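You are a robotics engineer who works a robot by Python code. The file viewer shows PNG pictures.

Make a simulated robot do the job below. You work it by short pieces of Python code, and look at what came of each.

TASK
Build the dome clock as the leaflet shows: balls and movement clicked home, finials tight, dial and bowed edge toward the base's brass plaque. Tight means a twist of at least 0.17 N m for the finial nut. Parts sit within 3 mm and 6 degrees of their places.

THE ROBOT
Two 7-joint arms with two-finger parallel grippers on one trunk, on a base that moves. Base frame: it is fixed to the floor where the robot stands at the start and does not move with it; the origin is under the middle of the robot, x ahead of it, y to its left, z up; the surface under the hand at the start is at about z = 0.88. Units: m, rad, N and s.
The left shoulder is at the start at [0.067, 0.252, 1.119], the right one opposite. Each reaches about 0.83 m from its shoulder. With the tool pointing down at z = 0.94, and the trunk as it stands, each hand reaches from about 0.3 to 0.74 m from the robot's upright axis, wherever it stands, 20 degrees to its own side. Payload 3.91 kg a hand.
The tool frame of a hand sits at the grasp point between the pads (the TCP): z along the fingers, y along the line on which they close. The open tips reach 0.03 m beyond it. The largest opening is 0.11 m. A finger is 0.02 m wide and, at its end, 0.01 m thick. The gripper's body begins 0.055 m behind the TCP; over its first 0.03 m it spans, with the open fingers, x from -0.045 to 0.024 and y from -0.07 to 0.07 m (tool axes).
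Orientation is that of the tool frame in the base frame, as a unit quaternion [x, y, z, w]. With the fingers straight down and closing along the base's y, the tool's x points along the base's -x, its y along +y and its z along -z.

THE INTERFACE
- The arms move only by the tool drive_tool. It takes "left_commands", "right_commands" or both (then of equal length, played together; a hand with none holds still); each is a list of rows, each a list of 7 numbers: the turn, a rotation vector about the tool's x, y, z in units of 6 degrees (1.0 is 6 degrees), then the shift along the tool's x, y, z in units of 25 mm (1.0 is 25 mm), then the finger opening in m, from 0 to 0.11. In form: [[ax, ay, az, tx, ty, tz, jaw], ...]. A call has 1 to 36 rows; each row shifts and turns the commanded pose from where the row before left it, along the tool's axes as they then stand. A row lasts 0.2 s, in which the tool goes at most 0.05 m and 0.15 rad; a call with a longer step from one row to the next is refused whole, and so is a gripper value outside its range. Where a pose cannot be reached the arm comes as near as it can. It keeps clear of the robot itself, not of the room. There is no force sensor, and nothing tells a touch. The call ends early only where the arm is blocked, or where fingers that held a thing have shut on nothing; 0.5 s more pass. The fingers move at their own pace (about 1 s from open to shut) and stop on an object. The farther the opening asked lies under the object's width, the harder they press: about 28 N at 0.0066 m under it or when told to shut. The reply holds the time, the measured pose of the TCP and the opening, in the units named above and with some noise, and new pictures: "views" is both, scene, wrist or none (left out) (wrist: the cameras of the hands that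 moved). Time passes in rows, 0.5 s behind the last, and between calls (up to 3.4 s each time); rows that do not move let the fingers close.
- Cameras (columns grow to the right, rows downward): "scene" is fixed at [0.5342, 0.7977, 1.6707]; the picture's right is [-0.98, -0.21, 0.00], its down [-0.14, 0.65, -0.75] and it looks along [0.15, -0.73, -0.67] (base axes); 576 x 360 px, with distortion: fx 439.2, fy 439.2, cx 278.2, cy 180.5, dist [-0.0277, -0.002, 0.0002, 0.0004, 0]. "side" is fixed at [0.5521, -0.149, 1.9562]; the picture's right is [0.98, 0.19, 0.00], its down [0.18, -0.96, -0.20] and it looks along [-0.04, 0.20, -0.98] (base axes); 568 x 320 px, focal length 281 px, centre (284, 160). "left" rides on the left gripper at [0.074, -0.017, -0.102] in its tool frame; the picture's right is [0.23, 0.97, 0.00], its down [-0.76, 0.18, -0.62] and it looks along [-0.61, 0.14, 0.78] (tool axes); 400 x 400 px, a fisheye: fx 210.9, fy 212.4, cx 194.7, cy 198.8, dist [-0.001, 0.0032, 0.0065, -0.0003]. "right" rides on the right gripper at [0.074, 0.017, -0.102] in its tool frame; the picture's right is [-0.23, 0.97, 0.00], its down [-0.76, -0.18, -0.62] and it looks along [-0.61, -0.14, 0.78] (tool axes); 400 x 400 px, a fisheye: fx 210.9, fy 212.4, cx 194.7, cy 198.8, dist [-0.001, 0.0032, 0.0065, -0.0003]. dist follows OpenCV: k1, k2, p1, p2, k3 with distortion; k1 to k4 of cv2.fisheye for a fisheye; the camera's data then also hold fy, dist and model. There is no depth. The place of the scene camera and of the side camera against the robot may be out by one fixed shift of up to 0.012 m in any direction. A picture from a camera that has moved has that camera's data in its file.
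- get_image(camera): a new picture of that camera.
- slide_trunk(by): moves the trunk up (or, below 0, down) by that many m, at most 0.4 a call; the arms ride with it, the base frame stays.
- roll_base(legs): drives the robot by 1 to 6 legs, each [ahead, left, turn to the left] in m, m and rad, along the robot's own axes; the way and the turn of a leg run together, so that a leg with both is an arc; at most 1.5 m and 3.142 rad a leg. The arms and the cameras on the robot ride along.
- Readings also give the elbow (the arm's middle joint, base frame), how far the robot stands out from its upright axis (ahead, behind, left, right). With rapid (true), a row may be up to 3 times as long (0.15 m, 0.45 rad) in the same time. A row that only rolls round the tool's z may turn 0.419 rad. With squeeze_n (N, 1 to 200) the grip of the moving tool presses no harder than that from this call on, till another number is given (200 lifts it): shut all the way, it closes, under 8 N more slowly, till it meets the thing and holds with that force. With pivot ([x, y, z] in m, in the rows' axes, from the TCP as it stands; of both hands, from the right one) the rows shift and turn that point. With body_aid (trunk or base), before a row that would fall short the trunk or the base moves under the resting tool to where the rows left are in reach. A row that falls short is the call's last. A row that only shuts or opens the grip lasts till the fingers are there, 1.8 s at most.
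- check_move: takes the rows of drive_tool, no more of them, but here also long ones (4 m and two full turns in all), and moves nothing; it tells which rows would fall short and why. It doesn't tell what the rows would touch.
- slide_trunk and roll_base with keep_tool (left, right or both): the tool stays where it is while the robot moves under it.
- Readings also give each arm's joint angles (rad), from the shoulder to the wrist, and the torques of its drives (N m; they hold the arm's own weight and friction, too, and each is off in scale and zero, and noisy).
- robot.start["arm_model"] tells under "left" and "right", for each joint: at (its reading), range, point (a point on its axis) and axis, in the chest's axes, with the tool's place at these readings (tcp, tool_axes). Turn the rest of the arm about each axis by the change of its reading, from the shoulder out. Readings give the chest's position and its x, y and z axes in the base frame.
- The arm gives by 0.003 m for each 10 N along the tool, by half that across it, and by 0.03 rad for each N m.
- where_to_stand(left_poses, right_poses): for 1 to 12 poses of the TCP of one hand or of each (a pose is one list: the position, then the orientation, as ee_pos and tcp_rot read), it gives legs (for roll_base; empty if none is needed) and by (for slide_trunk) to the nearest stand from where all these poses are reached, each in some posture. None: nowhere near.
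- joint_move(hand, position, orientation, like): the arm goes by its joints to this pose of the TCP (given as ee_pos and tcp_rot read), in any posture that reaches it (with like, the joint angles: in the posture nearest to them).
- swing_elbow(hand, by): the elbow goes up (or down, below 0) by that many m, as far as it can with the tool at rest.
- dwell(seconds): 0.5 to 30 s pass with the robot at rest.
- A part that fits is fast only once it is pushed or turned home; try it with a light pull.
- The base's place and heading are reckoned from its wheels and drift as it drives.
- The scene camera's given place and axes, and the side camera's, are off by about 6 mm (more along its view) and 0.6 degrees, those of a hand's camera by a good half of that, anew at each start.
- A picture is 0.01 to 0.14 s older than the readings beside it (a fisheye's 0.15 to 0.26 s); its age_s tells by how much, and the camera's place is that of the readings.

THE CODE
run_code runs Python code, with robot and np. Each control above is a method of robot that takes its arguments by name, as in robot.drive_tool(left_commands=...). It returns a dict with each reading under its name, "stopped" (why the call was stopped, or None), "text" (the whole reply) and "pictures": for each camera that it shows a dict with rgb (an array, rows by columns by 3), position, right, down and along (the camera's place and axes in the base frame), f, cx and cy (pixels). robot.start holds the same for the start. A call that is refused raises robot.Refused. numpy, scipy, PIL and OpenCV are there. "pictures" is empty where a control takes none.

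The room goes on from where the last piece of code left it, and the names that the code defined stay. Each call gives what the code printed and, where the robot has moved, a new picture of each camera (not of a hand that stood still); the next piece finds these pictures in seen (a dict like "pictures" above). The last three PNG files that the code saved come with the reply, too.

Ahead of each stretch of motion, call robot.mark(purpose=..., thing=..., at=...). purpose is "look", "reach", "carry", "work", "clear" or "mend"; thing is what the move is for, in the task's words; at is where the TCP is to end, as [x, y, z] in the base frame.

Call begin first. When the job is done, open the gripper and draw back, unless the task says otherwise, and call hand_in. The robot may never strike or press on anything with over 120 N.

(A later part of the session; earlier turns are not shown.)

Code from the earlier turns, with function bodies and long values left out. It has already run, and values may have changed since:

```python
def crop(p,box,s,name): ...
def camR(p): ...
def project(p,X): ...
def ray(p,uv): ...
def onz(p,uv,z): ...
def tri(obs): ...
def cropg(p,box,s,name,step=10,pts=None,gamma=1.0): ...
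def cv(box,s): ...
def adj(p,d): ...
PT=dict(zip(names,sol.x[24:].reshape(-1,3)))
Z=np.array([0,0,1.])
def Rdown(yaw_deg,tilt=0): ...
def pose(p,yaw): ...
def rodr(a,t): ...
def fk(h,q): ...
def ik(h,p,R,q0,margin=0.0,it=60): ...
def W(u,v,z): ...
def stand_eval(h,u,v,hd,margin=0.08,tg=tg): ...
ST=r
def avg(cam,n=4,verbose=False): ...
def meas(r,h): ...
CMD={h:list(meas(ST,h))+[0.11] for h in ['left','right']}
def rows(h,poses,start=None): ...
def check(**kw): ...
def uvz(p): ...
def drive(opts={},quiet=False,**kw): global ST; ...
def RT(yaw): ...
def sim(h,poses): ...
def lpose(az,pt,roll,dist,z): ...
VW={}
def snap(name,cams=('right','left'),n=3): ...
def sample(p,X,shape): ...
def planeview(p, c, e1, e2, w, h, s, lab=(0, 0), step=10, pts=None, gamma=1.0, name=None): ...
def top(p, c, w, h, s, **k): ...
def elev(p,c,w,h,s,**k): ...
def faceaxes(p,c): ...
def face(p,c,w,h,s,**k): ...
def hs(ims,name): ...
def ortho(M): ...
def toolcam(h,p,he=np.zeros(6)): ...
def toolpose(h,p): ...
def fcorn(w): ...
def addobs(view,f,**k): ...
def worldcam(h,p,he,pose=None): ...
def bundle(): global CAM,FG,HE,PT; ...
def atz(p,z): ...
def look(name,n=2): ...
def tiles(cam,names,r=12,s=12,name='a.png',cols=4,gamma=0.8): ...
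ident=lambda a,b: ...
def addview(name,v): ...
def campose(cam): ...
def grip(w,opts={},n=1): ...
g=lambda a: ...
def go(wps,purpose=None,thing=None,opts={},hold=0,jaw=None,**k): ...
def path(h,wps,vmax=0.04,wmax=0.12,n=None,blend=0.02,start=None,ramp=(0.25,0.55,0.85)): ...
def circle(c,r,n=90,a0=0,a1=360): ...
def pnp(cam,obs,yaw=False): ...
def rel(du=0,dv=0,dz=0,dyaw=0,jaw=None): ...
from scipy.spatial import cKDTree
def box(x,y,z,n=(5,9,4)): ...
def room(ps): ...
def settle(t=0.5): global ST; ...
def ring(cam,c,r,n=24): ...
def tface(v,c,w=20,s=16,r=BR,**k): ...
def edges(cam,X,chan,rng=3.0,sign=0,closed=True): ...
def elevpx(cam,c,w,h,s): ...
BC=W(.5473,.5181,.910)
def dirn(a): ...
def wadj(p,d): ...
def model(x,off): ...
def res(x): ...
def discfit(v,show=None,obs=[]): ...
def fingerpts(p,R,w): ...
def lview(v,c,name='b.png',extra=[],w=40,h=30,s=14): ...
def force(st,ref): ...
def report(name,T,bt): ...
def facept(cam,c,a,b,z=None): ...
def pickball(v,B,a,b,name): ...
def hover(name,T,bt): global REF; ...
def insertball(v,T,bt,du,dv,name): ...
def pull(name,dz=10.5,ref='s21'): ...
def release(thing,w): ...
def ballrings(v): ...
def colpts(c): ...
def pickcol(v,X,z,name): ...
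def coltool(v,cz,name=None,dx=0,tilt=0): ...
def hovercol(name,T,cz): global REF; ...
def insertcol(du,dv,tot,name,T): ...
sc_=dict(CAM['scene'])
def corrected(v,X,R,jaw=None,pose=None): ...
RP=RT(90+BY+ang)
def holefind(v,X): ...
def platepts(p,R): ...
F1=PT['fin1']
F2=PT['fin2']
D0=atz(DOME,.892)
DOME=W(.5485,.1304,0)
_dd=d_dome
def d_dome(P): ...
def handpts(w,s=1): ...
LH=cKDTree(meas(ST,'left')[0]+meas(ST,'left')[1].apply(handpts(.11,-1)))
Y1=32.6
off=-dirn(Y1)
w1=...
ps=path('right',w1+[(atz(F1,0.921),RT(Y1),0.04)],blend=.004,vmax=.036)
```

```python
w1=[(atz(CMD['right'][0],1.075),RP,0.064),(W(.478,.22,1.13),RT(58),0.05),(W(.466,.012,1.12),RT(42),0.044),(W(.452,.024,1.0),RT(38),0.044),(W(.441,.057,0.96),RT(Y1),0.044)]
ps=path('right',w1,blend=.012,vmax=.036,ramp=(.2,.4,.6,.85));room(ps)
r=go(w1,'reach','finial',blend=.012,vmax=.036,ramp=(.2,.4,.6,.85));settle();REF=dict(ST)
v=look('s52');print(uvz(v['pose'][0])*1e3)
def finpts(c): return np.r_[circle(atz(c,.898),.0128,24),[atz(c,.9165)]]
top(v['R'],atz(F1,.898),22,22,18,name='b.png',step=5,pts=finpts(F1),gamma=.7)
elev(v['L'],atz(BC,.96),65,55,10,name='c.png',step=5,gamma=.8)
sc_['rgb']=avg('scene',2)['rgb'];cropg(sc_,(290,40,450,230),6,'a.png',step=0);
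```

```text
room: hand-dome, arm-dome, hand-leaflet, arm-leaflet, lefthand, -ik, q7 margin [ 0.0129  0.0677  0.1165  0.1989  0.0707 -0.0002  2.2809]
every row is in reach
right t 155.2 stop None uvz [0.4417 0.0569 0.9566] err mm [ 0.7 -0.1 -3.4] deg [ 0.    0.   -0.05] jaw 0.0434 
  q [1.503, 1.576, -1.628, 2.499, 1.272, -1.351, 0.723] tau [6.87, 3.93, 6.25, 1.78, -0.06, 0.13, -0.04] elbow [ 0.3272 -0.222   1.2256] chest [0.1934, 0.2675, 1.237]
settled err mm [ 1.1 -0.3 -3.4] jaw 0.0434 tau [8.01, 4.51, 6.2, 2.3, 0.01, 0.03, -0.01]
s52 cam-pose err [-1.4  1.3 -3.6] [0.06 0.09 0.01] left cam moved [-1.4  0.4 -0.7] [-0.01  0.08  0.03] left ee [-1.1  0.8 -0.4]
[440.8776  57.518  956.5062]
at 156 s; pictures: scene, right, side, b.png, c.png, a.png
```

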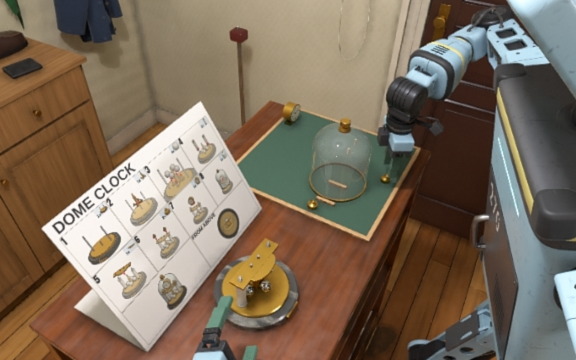

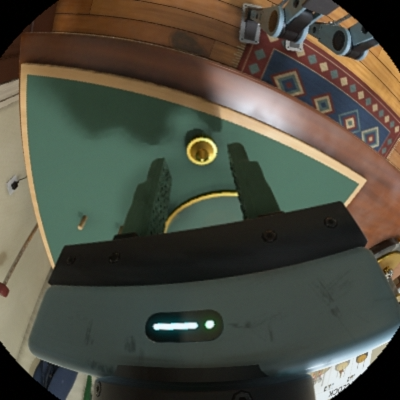

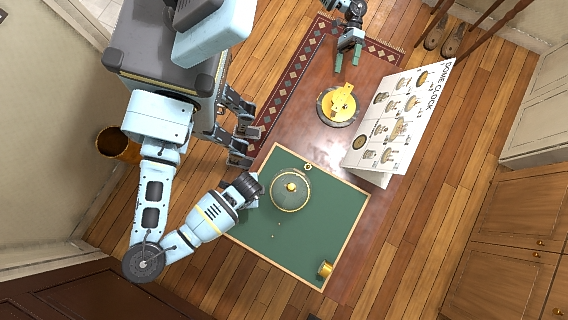

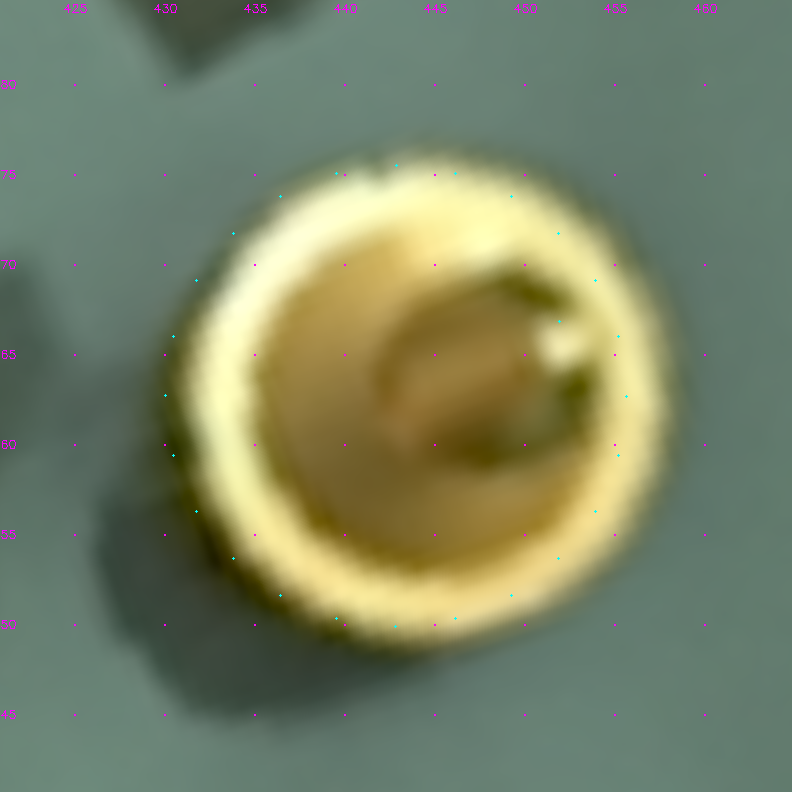

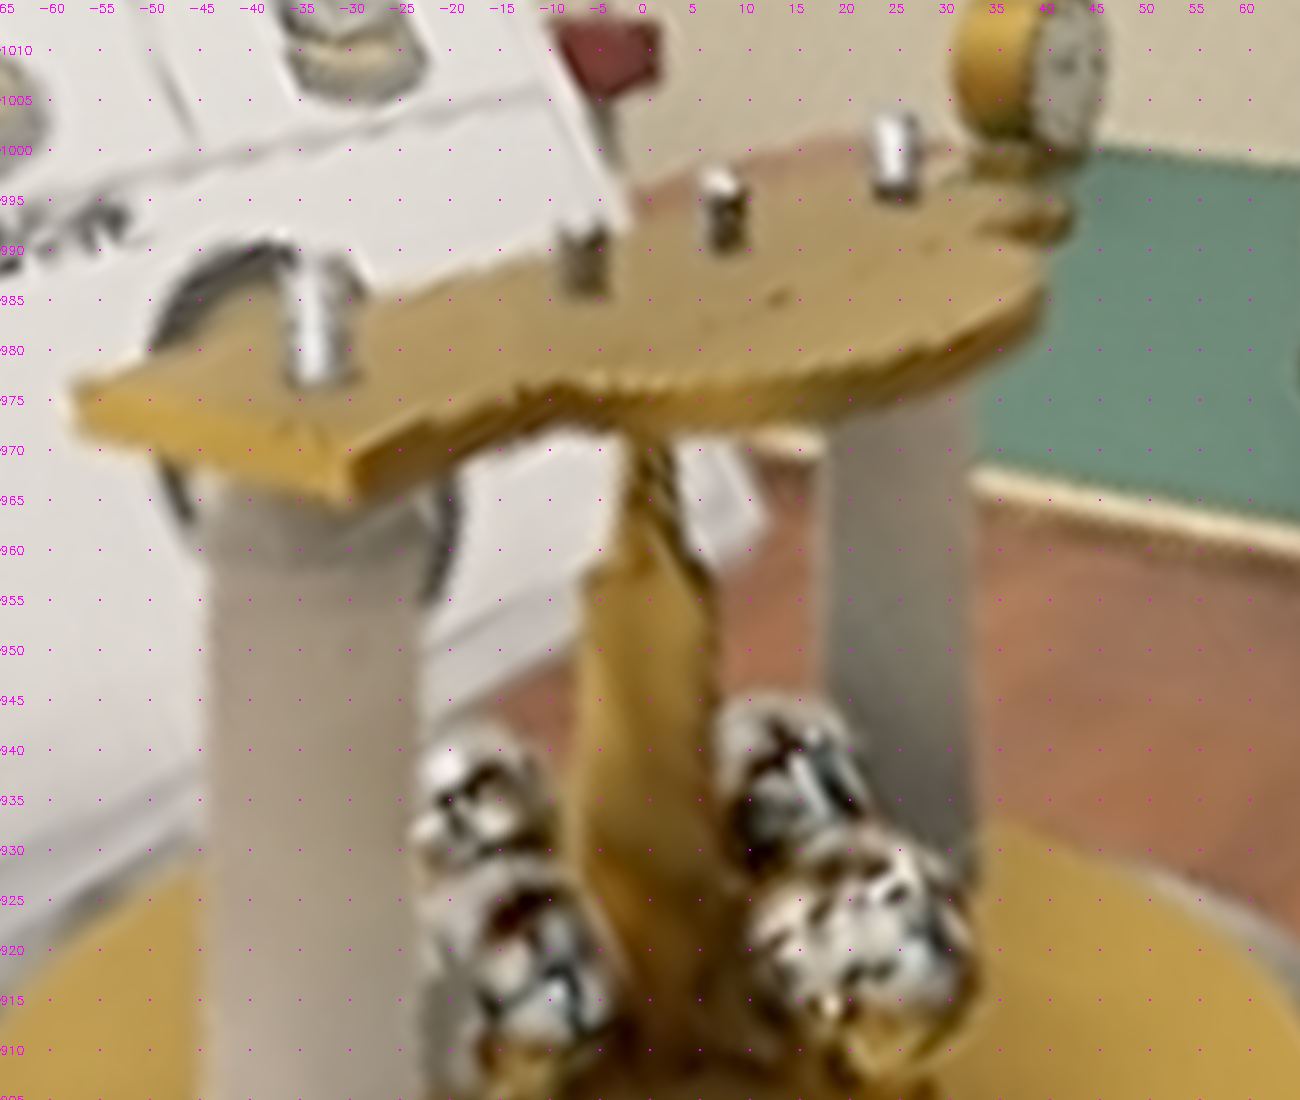

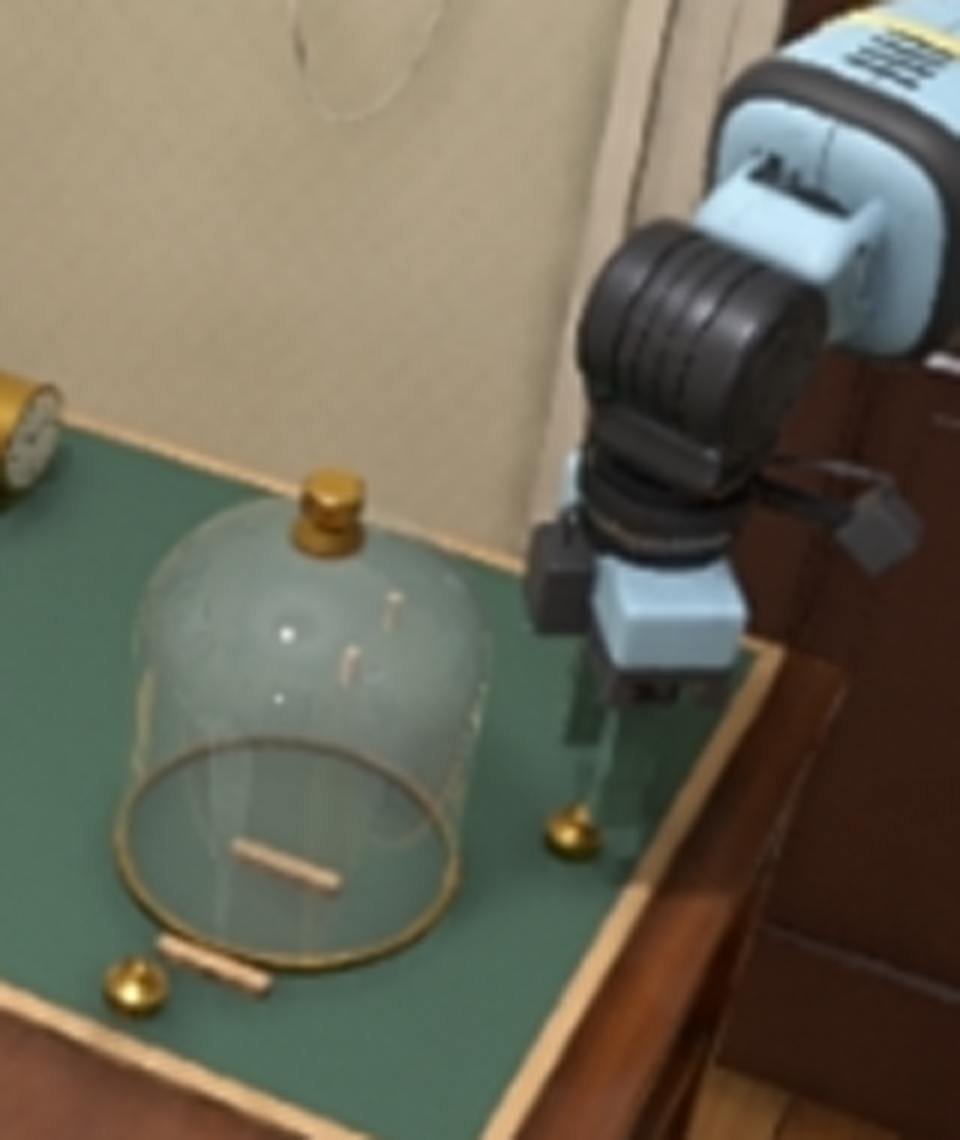

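```python
go([corrected(v,W(.4430,.0615,.940),RT(Y1),0.040),corrected(v,W(.4437,.0622,.9203),RT(Y1),0.040)],'reach','finial',n=5,blend=0)
print(force(ST,REF))
grip(0.0);print(force(ST,REF))
v=look('s53');print(uvz(v['pose'][0])*1e3)
fz=v['pose'][0][2]-.888;print(fz)
def fintool(v,fz,name=None,dx=0):
    c=np.array([dx,0,fz-.011]);return planeview(v['T'],c,np.array([0,1.,0]),np.array([1.,0,0]),22,22,16,step=5,gamma=.7,name=name,pts=np.r_[circle(c,.013,24),circle(c+.011*Z,.013,24),[c-.0175*Z]])
fintool(v,fz,'b.png')
top(v['R'],atz(DOME,.892),110,90,4,pts=circle(atz(DOME,.892),.072,48),name='a.png');
```

```text
right t 157.0 stop None uvz [0.4447 0.0623 0.9209] err mm [ 0.8  0.6 -2.9] deg [ 0.08  0.07 -0.01] jaw 0.0404 
  q [1.426, 1.511, -1.677, 2.442, 1.164, -1.276, 0.757] tau [7.97, 5.04, 6.21, 2.38, -0.02, 0.04, 0.02] elbow [ 0.3471 -0.2115  1.209 ] chest [0.1936, 0.2674, 1.237]
[-0.1  0.  -0.2]
right t 157.8 stop None uvz [0.4447 0.0623 0.9211] err mm [ 0.8  0.6 -2.7] deg [ 0.08  0.07 -0.01] jaw 0.0235 
  q [1.426, 1.511, -1.677, 2.442, 1.164, -1.276, 0.757] tau [7.87, 4.29, 6.0, 2.52, -0.04, 0.02, 0.02] elbow [ 0.3471 -0.2115  1.209 ] chest [0.1935, 0.2675, 1.237]
[-0.   0.   0.2]
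s53 cam-pose err [-1.3  3.8 -4.2] [0.17 0.12 0.06] left cam moved [-1.4  0.4 -0.8] [-0.    0.09  0.03] left ee [-1.1  0.8 -0.4]
[443.5992  63.8716 920.3375]
0.03233746242829738
at 158 s; pictures: scene, right, side, b.png, a.png
```

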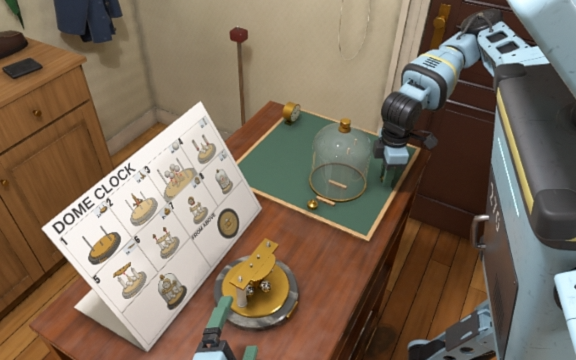

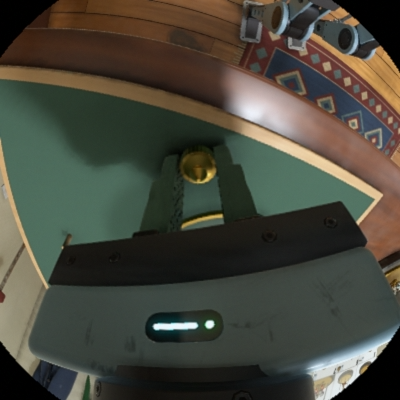

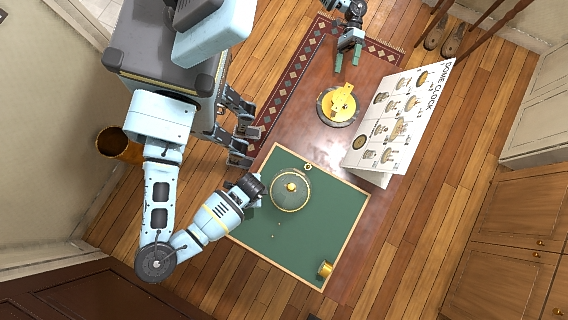

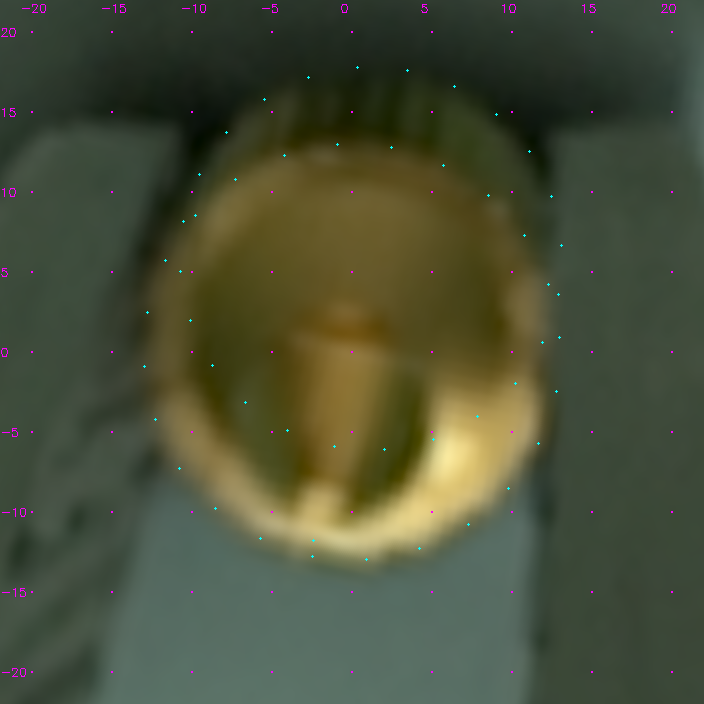

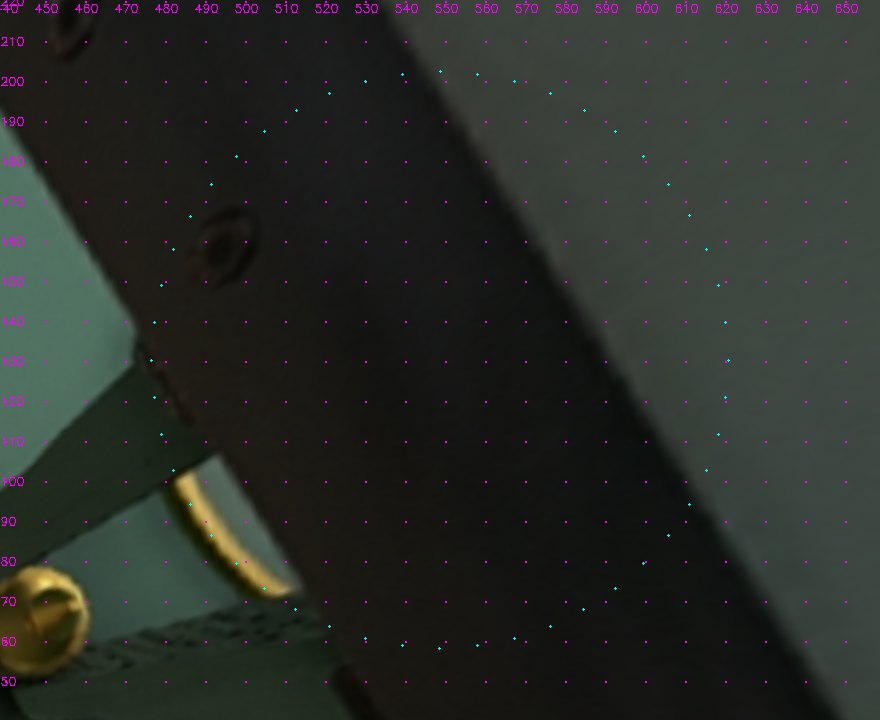

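```python
T=PT['rodLt'];YS=232
w=[(W(.442,.0585,.955),RT(Y1),0),(W(.452,.024,1.0),RT(40),0),(W(.468,.012,1.13),RT(66),0),(W(.485,.22,1.14),RT(124),0),(atz(T,1.10),RT(YS-22),0),(atz(T,1.0385),RT(YS),0)]
ps=path('right',w,blend=.012,vmax=.036,wmax=.145);print(len(ps));room(ps)
cam=np.array([p+R.apply([.098,.017,-.12]) for p,R,j in ps]);print(np.round(cam[6:16],3))
room(ps+[(atz(T,1.02),RT(y),0.04) for y in range(YS-20,-85,-20)][:36-len(ps)])
print([(y,round(LH.query(atz(T,1.017)+RT(y).apply(handpts(.04)))[0].min(),3)) for y in range(240,-90,-30)])
```

```text
29
room: hand-dome, arm-dome, hand-leaflet, arm-leaflet, lefthand, -ik, q7 margin [ 0.0082  0.0437  0.1341  0.1982  0.032  -0.0001  0.3861]
every row is in reach
[[ 0.362 -0.193  1.231]
 [ 0.377 -0.193  1.25 ]
 [ 0.399 -0.176  1.252]
 [ 0.423 -0.158  1.254]
 [ 0.447 -0.137  1.255]
 [ 0.473 -0.115  1.256]
 [ 0.498 -0.091  1.258]
 [ 0.525 -0.064  1.259]
 [ 0.553 -0.035  1.258]
 [ 0.583 -0.002  1.254]]
room: hand-dome, arm-dome, hand-leaflet, arm-leaflet, lefthand, -ik, q7 margin [ 0.0082  0.0437  0.116   0.1888  0.0241 -0.0001  0.3861]
every row is in reach
[(240, np.float64(0.028)), (210, np.float64(0.026)), (180, np.float64(0.024)), (150, np.float64(0.03)), (120, np.float64(0.038)), (90, np.float64(0.036)), (60, np.float64(0.028)), (30, np.float64(0.026)), (0, np.float64(0.024)), (-30, np.float64(0.03)), (-60, np.float64(0.046))]
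at 158 s; pictures: scene, side
```

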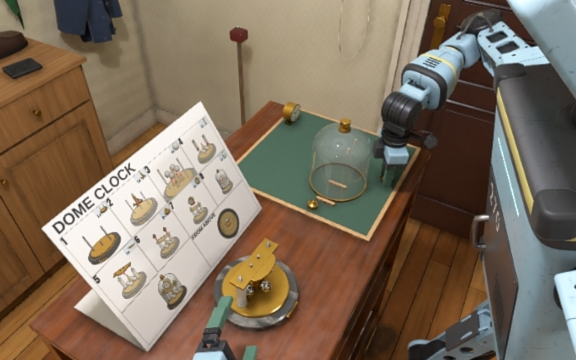

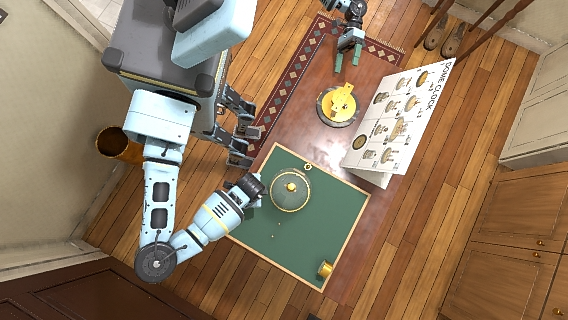

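```python
r=go(w,'carry','finial',blend=.012,vmax=.036,wmax=.145);settle();REF=dict(ST)
def finlook(name,T):
    v=look(name);discfit(v,'a.png');p,R=v['fp'];b=p+R.apply([0,0,fz]);print('finial-rod',np.round(uvz(b-T)*1e3,2))
    hs([fintool(v,fz),elev(v['L'],atz(T,1.005),28,25,14,step=5,gamma=.8,pts=np.r_[circle(b,.0128,12),[b,T],fingerpts(p,R,.0235)])],'b.png');return v
v=finlook('s54',T)
```

```text
right t 164.1 stop None uvz [0.548  0.5667 1.0345] err mm [ 0.2  0.6 -4. ] deg [-0.07  0.09  0.1 ] jaw 0.0227 
  q [1.768, -0.152, -1.501, 0.955, 1.485, -1.604, -2.611] tau [22.75, 0.42, 6.87, 0.89, -0.15, 0.16, 0.08] elbow [0.4793 0.2674 1.2168] chest [0.1938, 0.2668, 1.2374]
settled err mm [ 0.4  0.4 -4. ] jaw 0.0227 tau [23.0, -0.01, 6.88, 0.73, 0.03, 0.09, 0.08]
s54 cam-pose err [-0.6  2.  -2.8] [-0.06  0.08 -0.13] left cam moved [-1.4  0.4 -0.8] [-0.01  0.08  0.03] left ee [-1.   0.8 -0.4]
discfit n 98 rms 0.22 tool [ 547.04  566.54 1035.56] minus cmd [-0.68  0.44 -2.94]
finial-rod [-0.73  0.4   6.05]
at 165 s; pictures: scene, right, side, a.png, b.png
```

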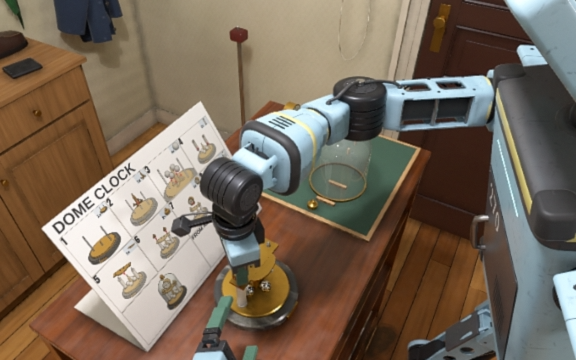

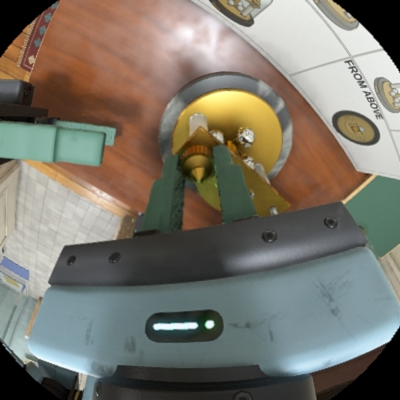

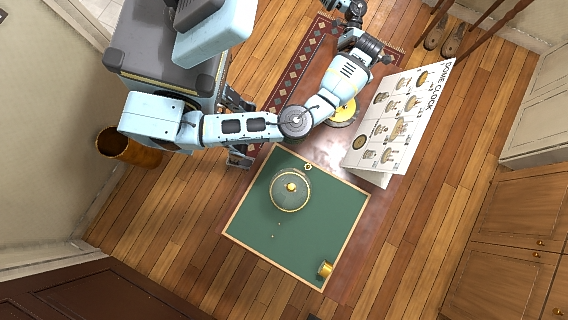

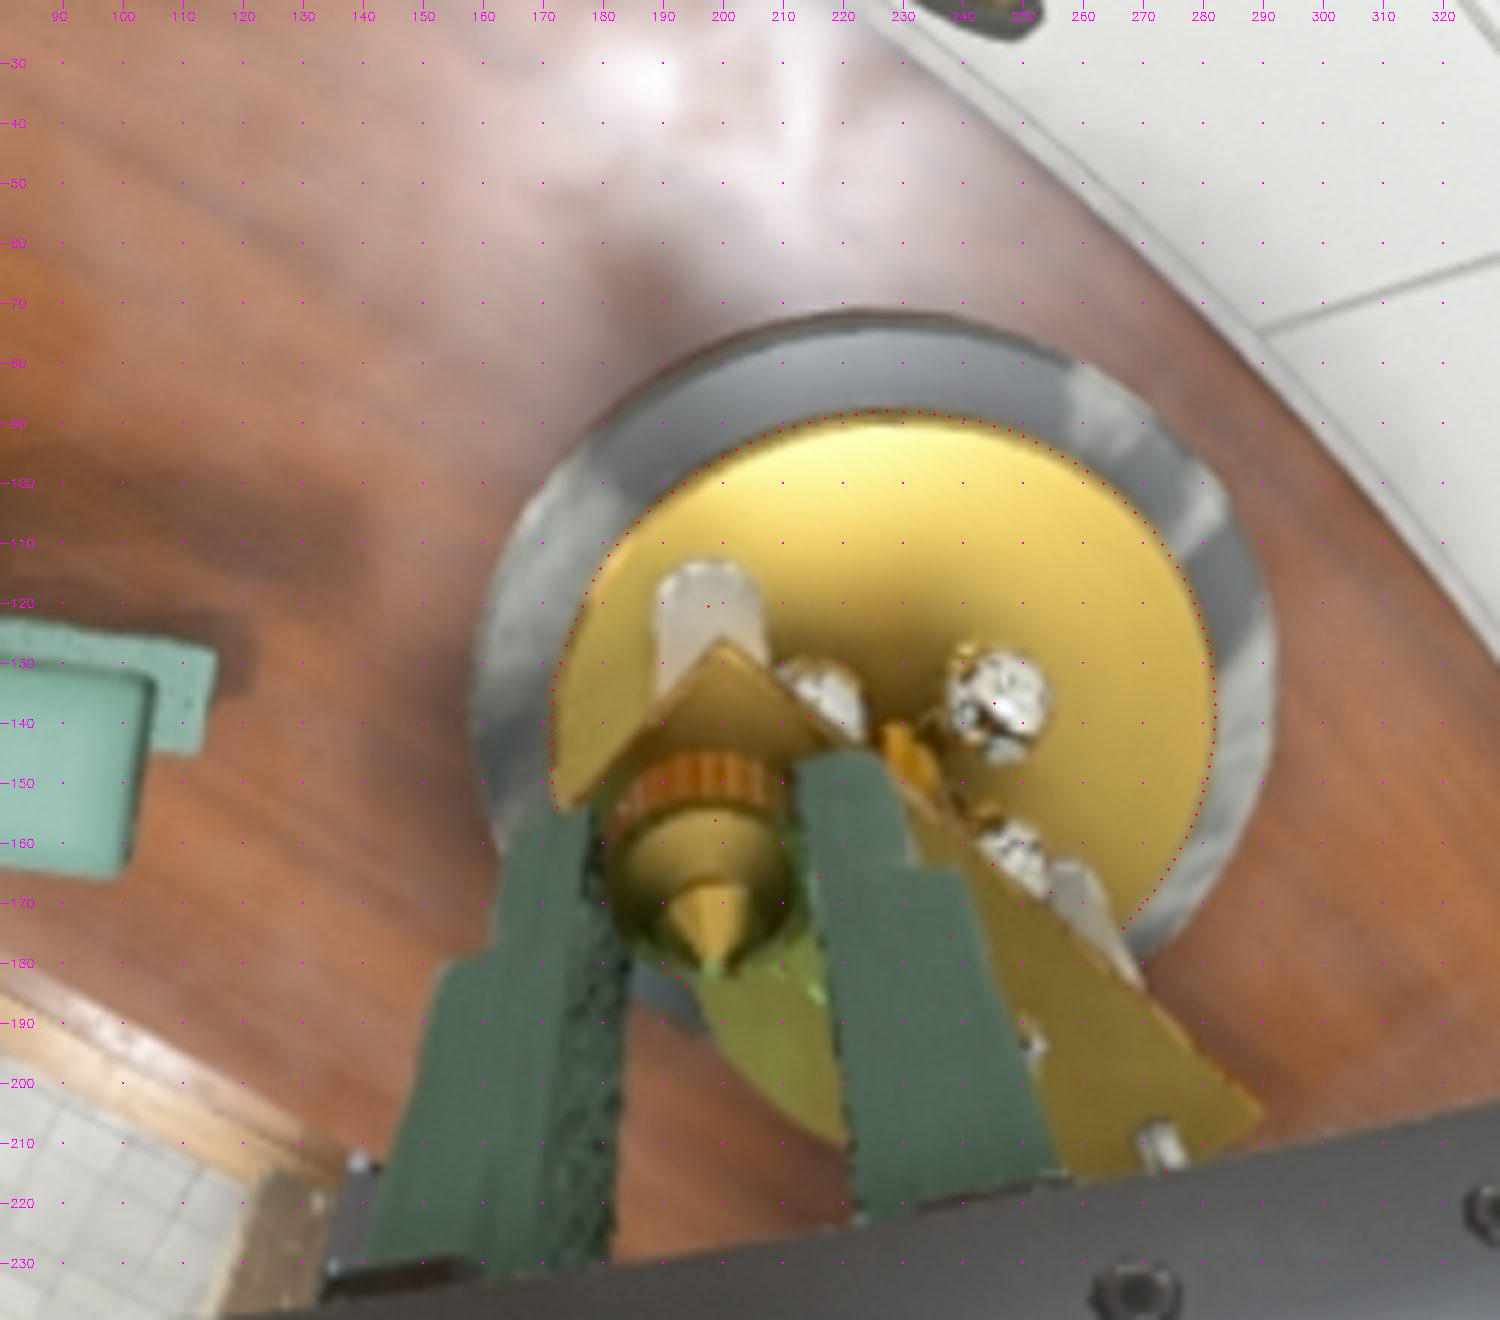

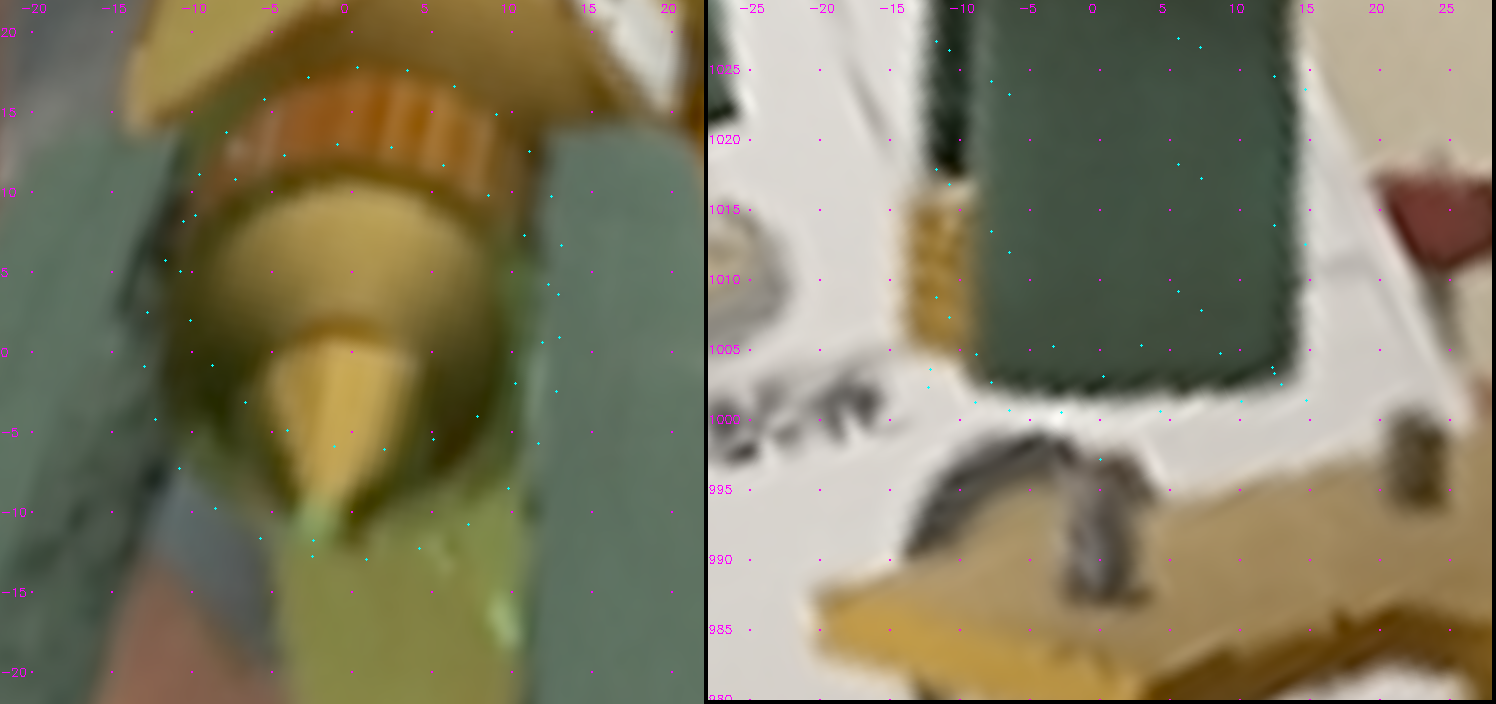

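```python
import inspect
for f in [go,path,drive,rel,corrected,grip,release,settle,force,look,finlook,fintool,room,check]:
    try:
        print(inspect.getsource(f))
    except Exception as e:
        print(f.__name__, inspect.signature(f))
print(CMD['right'][0], CMD['right'][2])
print(ST.keys())
print(ST['text'][:2500])
```

```text
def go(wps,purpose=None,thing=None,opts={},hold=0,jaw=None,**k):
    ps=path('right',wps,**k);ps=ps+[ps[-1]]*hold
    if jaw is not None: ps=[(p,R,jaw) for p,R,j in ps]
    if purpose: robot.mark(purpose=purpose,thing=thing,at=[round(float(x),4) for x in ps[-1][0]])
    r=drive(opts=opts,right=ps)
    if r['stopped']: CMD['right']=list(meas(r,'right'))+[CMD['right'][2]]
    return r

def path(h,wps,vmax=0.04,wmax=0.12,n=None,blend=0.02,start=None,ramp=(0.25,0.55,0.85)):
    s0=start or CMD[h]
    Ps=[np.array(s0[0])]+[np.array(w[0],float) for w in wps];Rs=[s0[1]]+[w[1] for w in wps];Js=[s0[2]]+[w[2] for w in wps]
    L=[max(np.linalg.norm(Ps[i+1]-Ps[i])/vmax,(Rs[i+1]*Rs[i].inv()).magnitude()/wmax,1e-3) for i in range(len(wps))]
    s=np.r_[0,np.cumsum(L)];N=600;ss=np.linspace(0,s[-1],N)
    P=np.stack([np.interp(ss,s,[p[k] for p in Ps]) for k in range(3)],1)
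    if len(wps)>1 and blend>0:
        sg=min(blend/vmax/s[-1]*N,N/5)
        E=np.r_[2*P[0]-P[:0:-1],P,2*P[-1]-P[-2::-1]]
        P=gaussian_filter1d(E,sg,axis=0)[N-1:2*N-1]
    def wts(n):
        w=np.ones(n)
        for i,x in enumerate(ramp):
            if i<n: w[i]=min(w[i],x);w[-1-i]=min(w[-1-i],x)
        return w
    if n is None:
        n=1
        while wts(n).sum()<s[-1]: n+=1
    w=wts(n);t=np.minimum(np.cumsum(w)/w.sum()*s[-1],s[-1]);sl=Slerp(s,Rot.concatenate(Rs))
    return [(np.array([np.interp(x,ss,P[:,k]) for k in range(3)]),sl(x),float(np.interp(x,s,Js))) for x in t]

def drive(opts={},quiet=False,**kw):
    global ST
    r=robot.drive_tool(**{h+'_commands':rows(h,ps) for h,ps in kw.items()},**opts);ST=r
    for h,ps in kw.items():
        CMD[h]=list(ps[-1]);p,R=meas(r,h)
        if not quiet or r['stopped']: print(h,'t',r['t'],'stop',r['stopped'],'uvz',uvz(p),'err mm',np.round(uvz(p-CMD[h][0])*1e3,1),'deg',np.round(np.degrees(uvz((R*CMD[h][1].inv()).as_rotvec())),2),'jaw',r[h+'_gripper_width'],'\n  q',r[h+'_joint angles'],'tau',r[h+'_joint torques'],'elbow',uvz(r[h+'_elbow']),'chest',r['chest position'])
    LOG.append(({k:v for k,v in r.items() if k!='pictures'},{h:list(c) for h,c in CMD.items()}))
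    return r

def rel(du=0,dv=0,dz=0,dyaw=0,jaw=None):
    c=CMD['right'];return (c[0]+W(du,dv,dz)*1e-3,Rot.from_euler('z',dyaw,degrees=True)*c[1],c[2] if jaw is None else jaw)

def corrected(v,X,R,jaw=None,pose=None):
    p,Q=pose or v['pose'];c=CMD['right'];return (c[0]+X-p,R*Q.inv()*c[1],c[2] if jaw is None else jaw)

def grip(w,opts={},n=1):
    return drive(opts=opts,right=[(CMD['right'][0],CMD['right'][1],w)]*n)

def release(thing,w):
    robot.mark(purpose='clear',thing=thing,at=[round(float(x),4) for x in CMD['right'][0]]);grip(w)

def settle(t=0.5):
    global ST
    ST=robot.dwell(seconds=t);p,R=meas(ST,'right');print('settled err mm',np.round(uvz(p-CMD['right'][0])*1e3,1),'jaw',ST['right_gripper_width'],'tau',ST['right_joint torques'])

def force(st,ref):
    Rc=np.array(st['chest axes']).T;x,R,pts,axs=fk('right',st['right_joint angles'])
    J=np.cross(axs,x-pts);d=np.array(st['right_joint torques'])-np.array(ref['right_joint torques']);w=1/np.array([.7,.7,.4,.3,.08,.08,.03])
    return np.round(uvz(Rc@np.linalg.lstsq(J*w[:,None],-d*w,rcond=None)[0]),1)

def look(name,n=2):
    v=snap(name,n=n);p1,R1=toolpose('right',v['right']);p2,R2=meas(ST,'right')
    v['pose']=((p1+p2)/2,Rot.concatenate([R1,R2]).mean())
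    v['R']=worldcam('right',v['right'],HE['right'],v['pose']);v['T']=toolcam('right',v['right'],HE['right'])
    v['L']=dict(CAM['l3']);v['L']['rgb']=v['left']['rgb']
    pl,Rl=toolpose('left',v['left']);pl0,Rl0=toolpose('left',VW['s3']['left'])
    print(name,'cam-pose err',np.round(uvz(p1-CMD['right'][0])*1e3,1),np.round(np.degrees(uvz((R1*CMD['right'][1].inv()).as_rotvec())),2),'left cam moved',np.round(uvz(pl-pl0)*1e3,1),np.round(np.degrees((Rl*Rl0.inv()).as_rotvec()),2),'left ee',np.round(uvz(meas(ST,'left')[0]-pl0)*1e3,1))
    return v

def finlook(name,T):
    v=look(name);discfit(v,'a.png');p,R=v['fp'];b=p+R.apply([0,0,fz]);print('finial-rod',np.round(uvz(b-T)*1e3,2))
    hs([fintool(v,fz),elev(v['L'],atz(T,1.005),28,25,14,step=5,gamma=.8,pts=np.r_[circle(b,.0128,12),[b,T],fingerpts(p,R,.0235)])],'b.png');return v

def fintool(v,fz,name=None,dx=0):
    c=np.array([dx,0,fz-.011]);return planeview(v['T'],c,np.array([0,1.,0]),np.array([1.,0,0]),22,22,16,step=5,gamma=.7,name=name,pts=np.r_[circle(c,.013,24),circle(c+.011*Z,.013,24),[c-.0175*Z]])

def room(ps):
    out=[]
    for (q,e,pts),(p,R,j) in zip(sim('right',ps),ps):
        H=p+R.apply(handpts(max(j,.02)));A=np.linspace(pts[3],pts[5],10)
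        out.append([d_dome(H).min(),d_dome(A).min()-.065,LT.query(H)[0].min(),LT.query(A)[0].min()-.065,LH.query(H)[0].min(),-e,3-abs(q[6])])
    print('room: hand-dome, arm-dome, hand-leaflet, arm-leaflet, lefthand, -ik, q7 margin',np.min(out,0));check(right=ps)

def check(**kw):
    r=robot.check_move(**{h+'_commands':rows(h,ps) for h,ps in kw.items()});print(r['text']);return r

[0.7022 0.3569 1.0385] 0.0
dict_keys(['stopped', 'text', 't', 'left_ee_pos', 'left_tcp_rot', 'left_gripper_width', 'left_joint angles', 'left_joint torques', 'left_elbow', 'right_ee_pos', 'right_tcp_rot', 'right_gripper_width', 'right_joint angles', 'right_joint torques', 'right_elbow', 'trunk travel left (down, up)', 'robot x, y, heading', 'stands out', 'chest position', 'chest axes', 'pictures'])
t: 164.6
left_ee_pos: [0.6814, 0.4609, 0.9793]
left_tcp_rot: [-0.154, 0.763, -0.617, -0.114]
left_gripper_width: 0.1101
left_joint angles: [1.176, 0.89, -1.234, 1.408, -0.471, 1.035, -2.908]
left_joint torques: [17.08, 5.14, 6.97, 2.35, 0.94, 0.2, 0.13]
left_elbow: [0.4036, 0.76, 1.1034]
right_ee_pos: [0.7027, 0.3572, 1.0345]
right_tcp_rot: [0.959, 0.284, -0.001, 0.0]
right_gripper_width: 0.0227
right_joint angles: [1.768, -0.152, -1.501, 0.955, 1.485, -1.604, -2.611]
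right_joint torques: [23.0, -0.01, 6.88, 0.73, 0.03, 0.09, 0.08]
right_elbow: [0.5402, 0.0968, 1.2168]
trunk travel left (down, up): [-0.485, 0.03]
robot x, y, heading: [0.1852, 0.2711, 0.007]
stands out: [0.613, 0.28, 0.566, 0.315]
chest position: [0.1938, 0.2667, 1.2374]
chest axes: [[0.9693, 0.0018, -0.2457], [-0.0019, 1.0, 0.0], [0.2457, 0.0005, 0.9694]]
at 165 s; pictures: none, as the robot has not moved
```

```python
T=PT['rodLt'];print(uvz(T),fz)
v=finlook('s55',T)
hs([cropg(v['R'],(0,0,400,400),2),cropg(v['L'],(0,0,400,400),2)],'c.png')
```

```text
[0.5477 0.5661 0.9972] 0.03233746242829738
s55 cam-pose err [-0.6  2.  -2.8] [-0.06  0.08 -0.13] left cam moved [-1.4  0.4 -0.8] [-0.01  0.08  0.03] left ee [-1.   0.8 -0.4]
discfit n 98 rms 0.24 tool [ 547.03  566.55 1035.61] minus cmd [-0.69  0.45 -2.89]
finial-rod [-0.74  0.42  6.1 ]
Traceback (most recent call last):
  File "code81", line 3, in <module>
    hs([cropg(v['R'],(0,0,400,400),2),cropg(v['L'],(0,0,400,400),2)],'c.png')
        ~~~~~^^^^^^^^^^^^^^^^^^^^^^^^
TypeError: cropg() missing 1 required positional argument: 'name'
at 165 s; pictures: a.png, b.png
```

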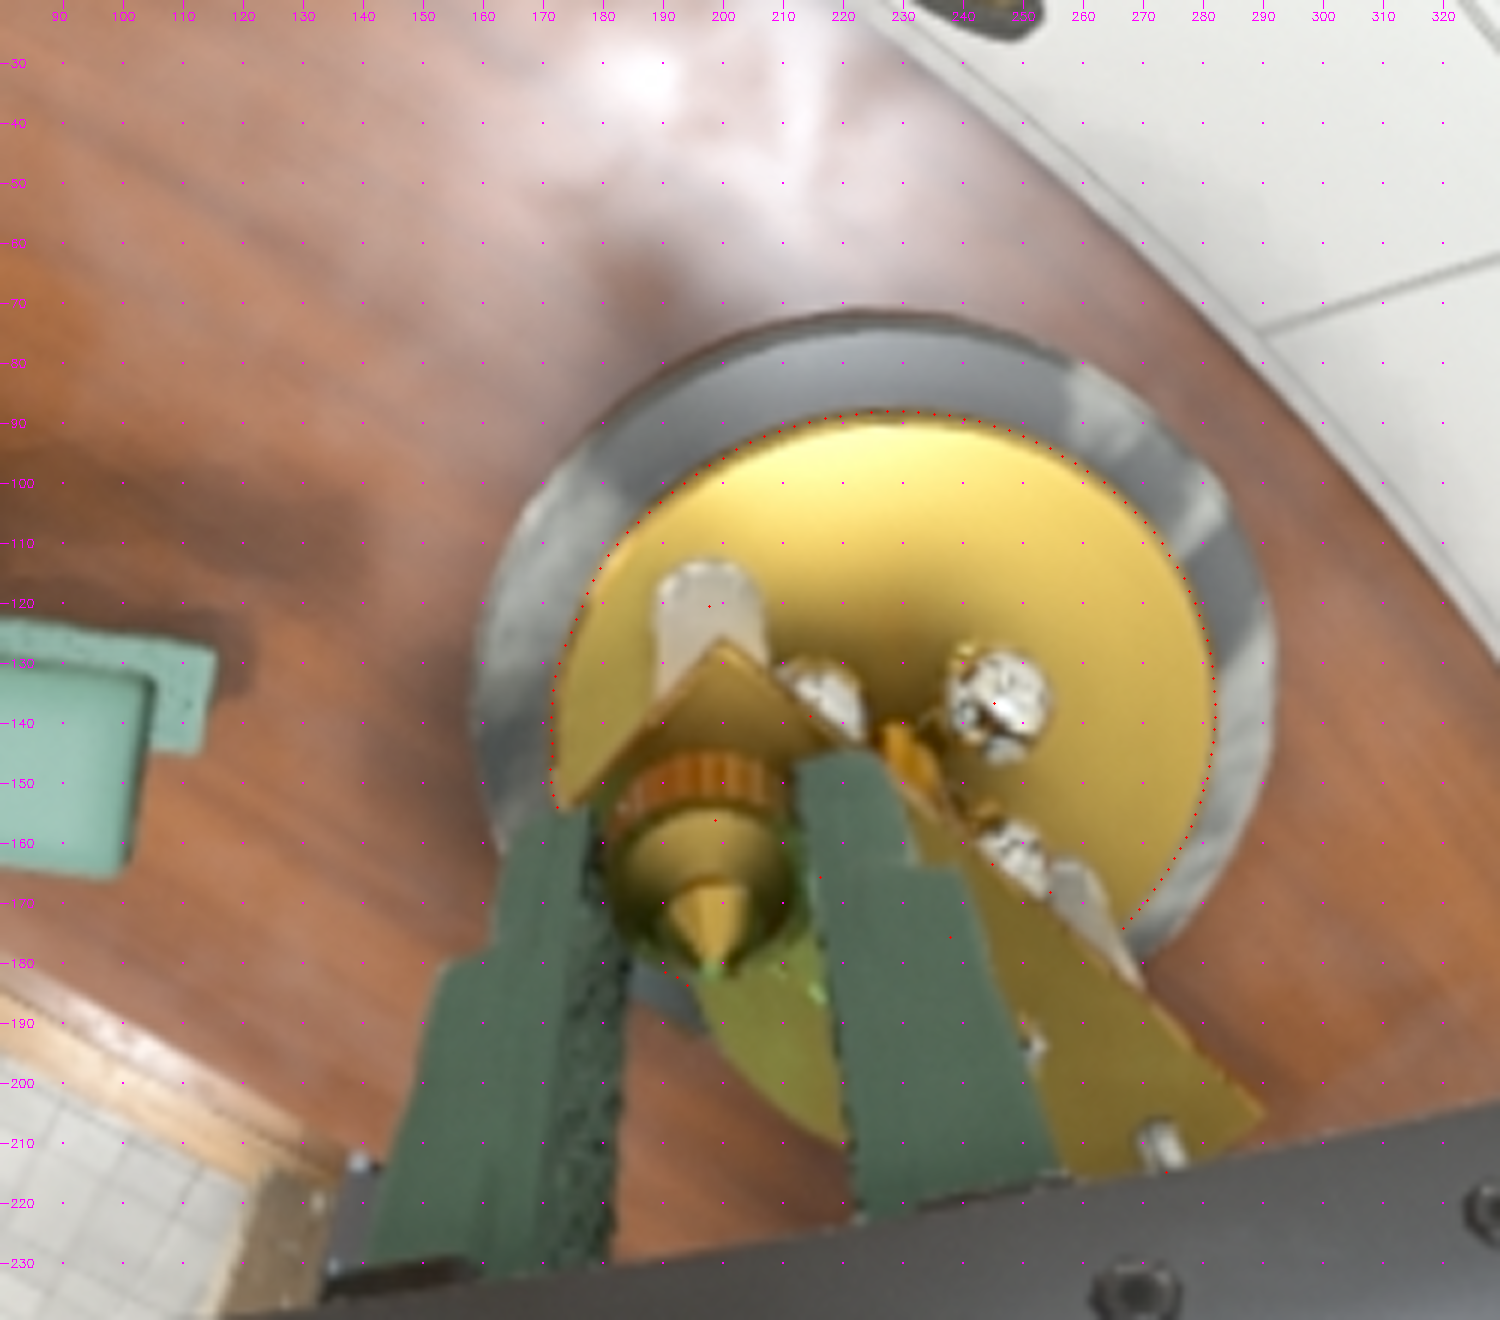

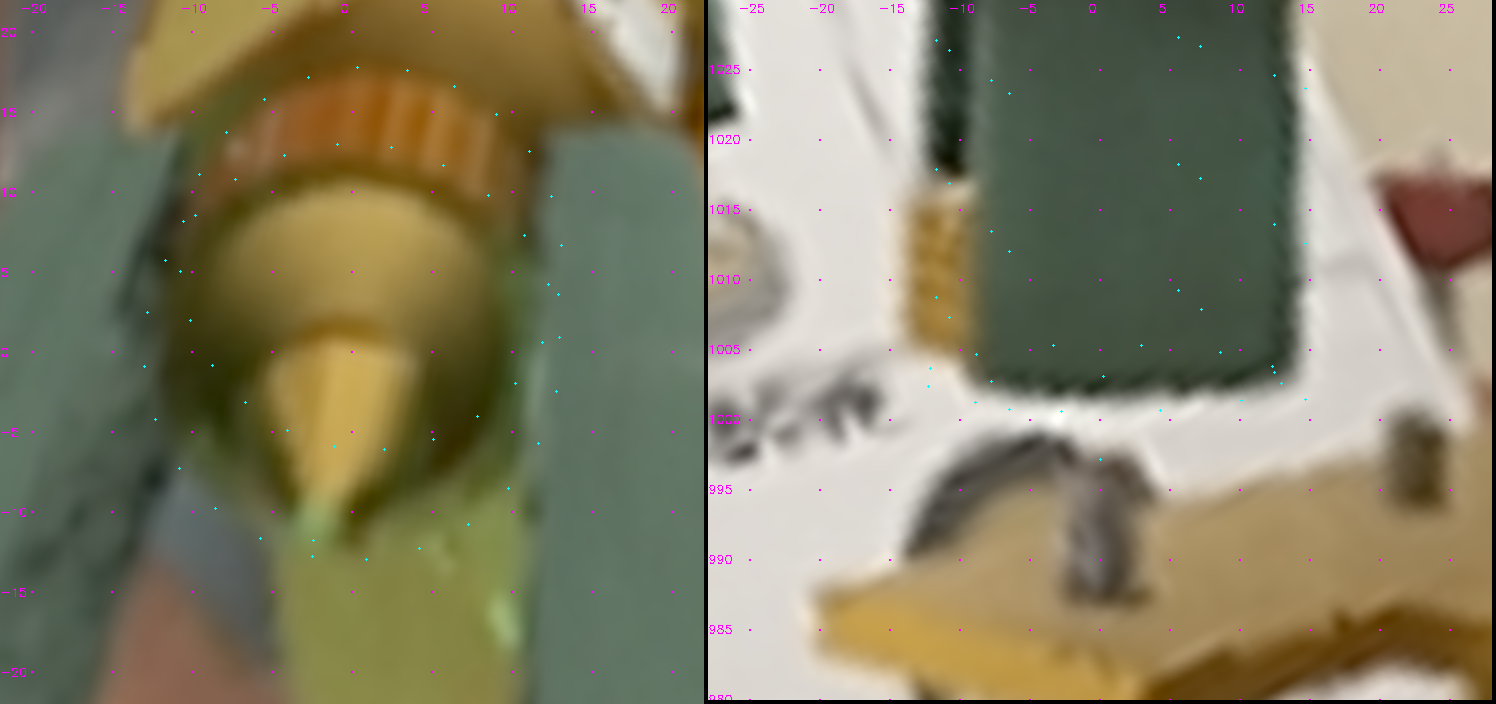

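```python
a=rel(.3,-.9,-3);b=rel(.3,-.9,-10)
go([a,b],'carry','finial',vmax=.004,blend=.001,ramp=(.6,))
settle();print(force(ST,REF))
v=finlook('s56',T)
```

```text
right t 165.6 stop None uvz [0.5473 0.5651 1.0239] err mm [-0.8 -0.1 -4.6] deg [-0.2   0.28 -0.12] jaw 0.0228 
  q [1.766, -0.147, -1.539, 0.958, 1.508, -1.578, -2.609] tau [24.61, -0.22, 7.59, 0.32, -0.41, 0.61, 0.05] elbow [0.4792 0.2646 1.2138] chest [0.194, 0.2664, 1.2371]
settled err mm [ 0.5 -0.5 -4.7] jaw 0.0227 tau [24.02, -0.6, 7.83, 0.66, -0.21, 0.52, 0.08]
[-1.4 -2.2 -1.9]
s56 cam-pose err [-0.4  1.3 -4.8] [-0.08  0.23 -0.14] left cam moved [-1.4  0.2 -0.3] [0.   0.05 0.02] left ee [-0.5  0.  -0.3]
discfit n 99 rms 0.23 tool [ 546.97  564.47 1024.58] minus cmd [-1.05 -0.73 -3.92]
finial-rod [-0.87 -1.69 -4.93]
at 166 s; pictures: scene, right, side, a.png, b.png
```

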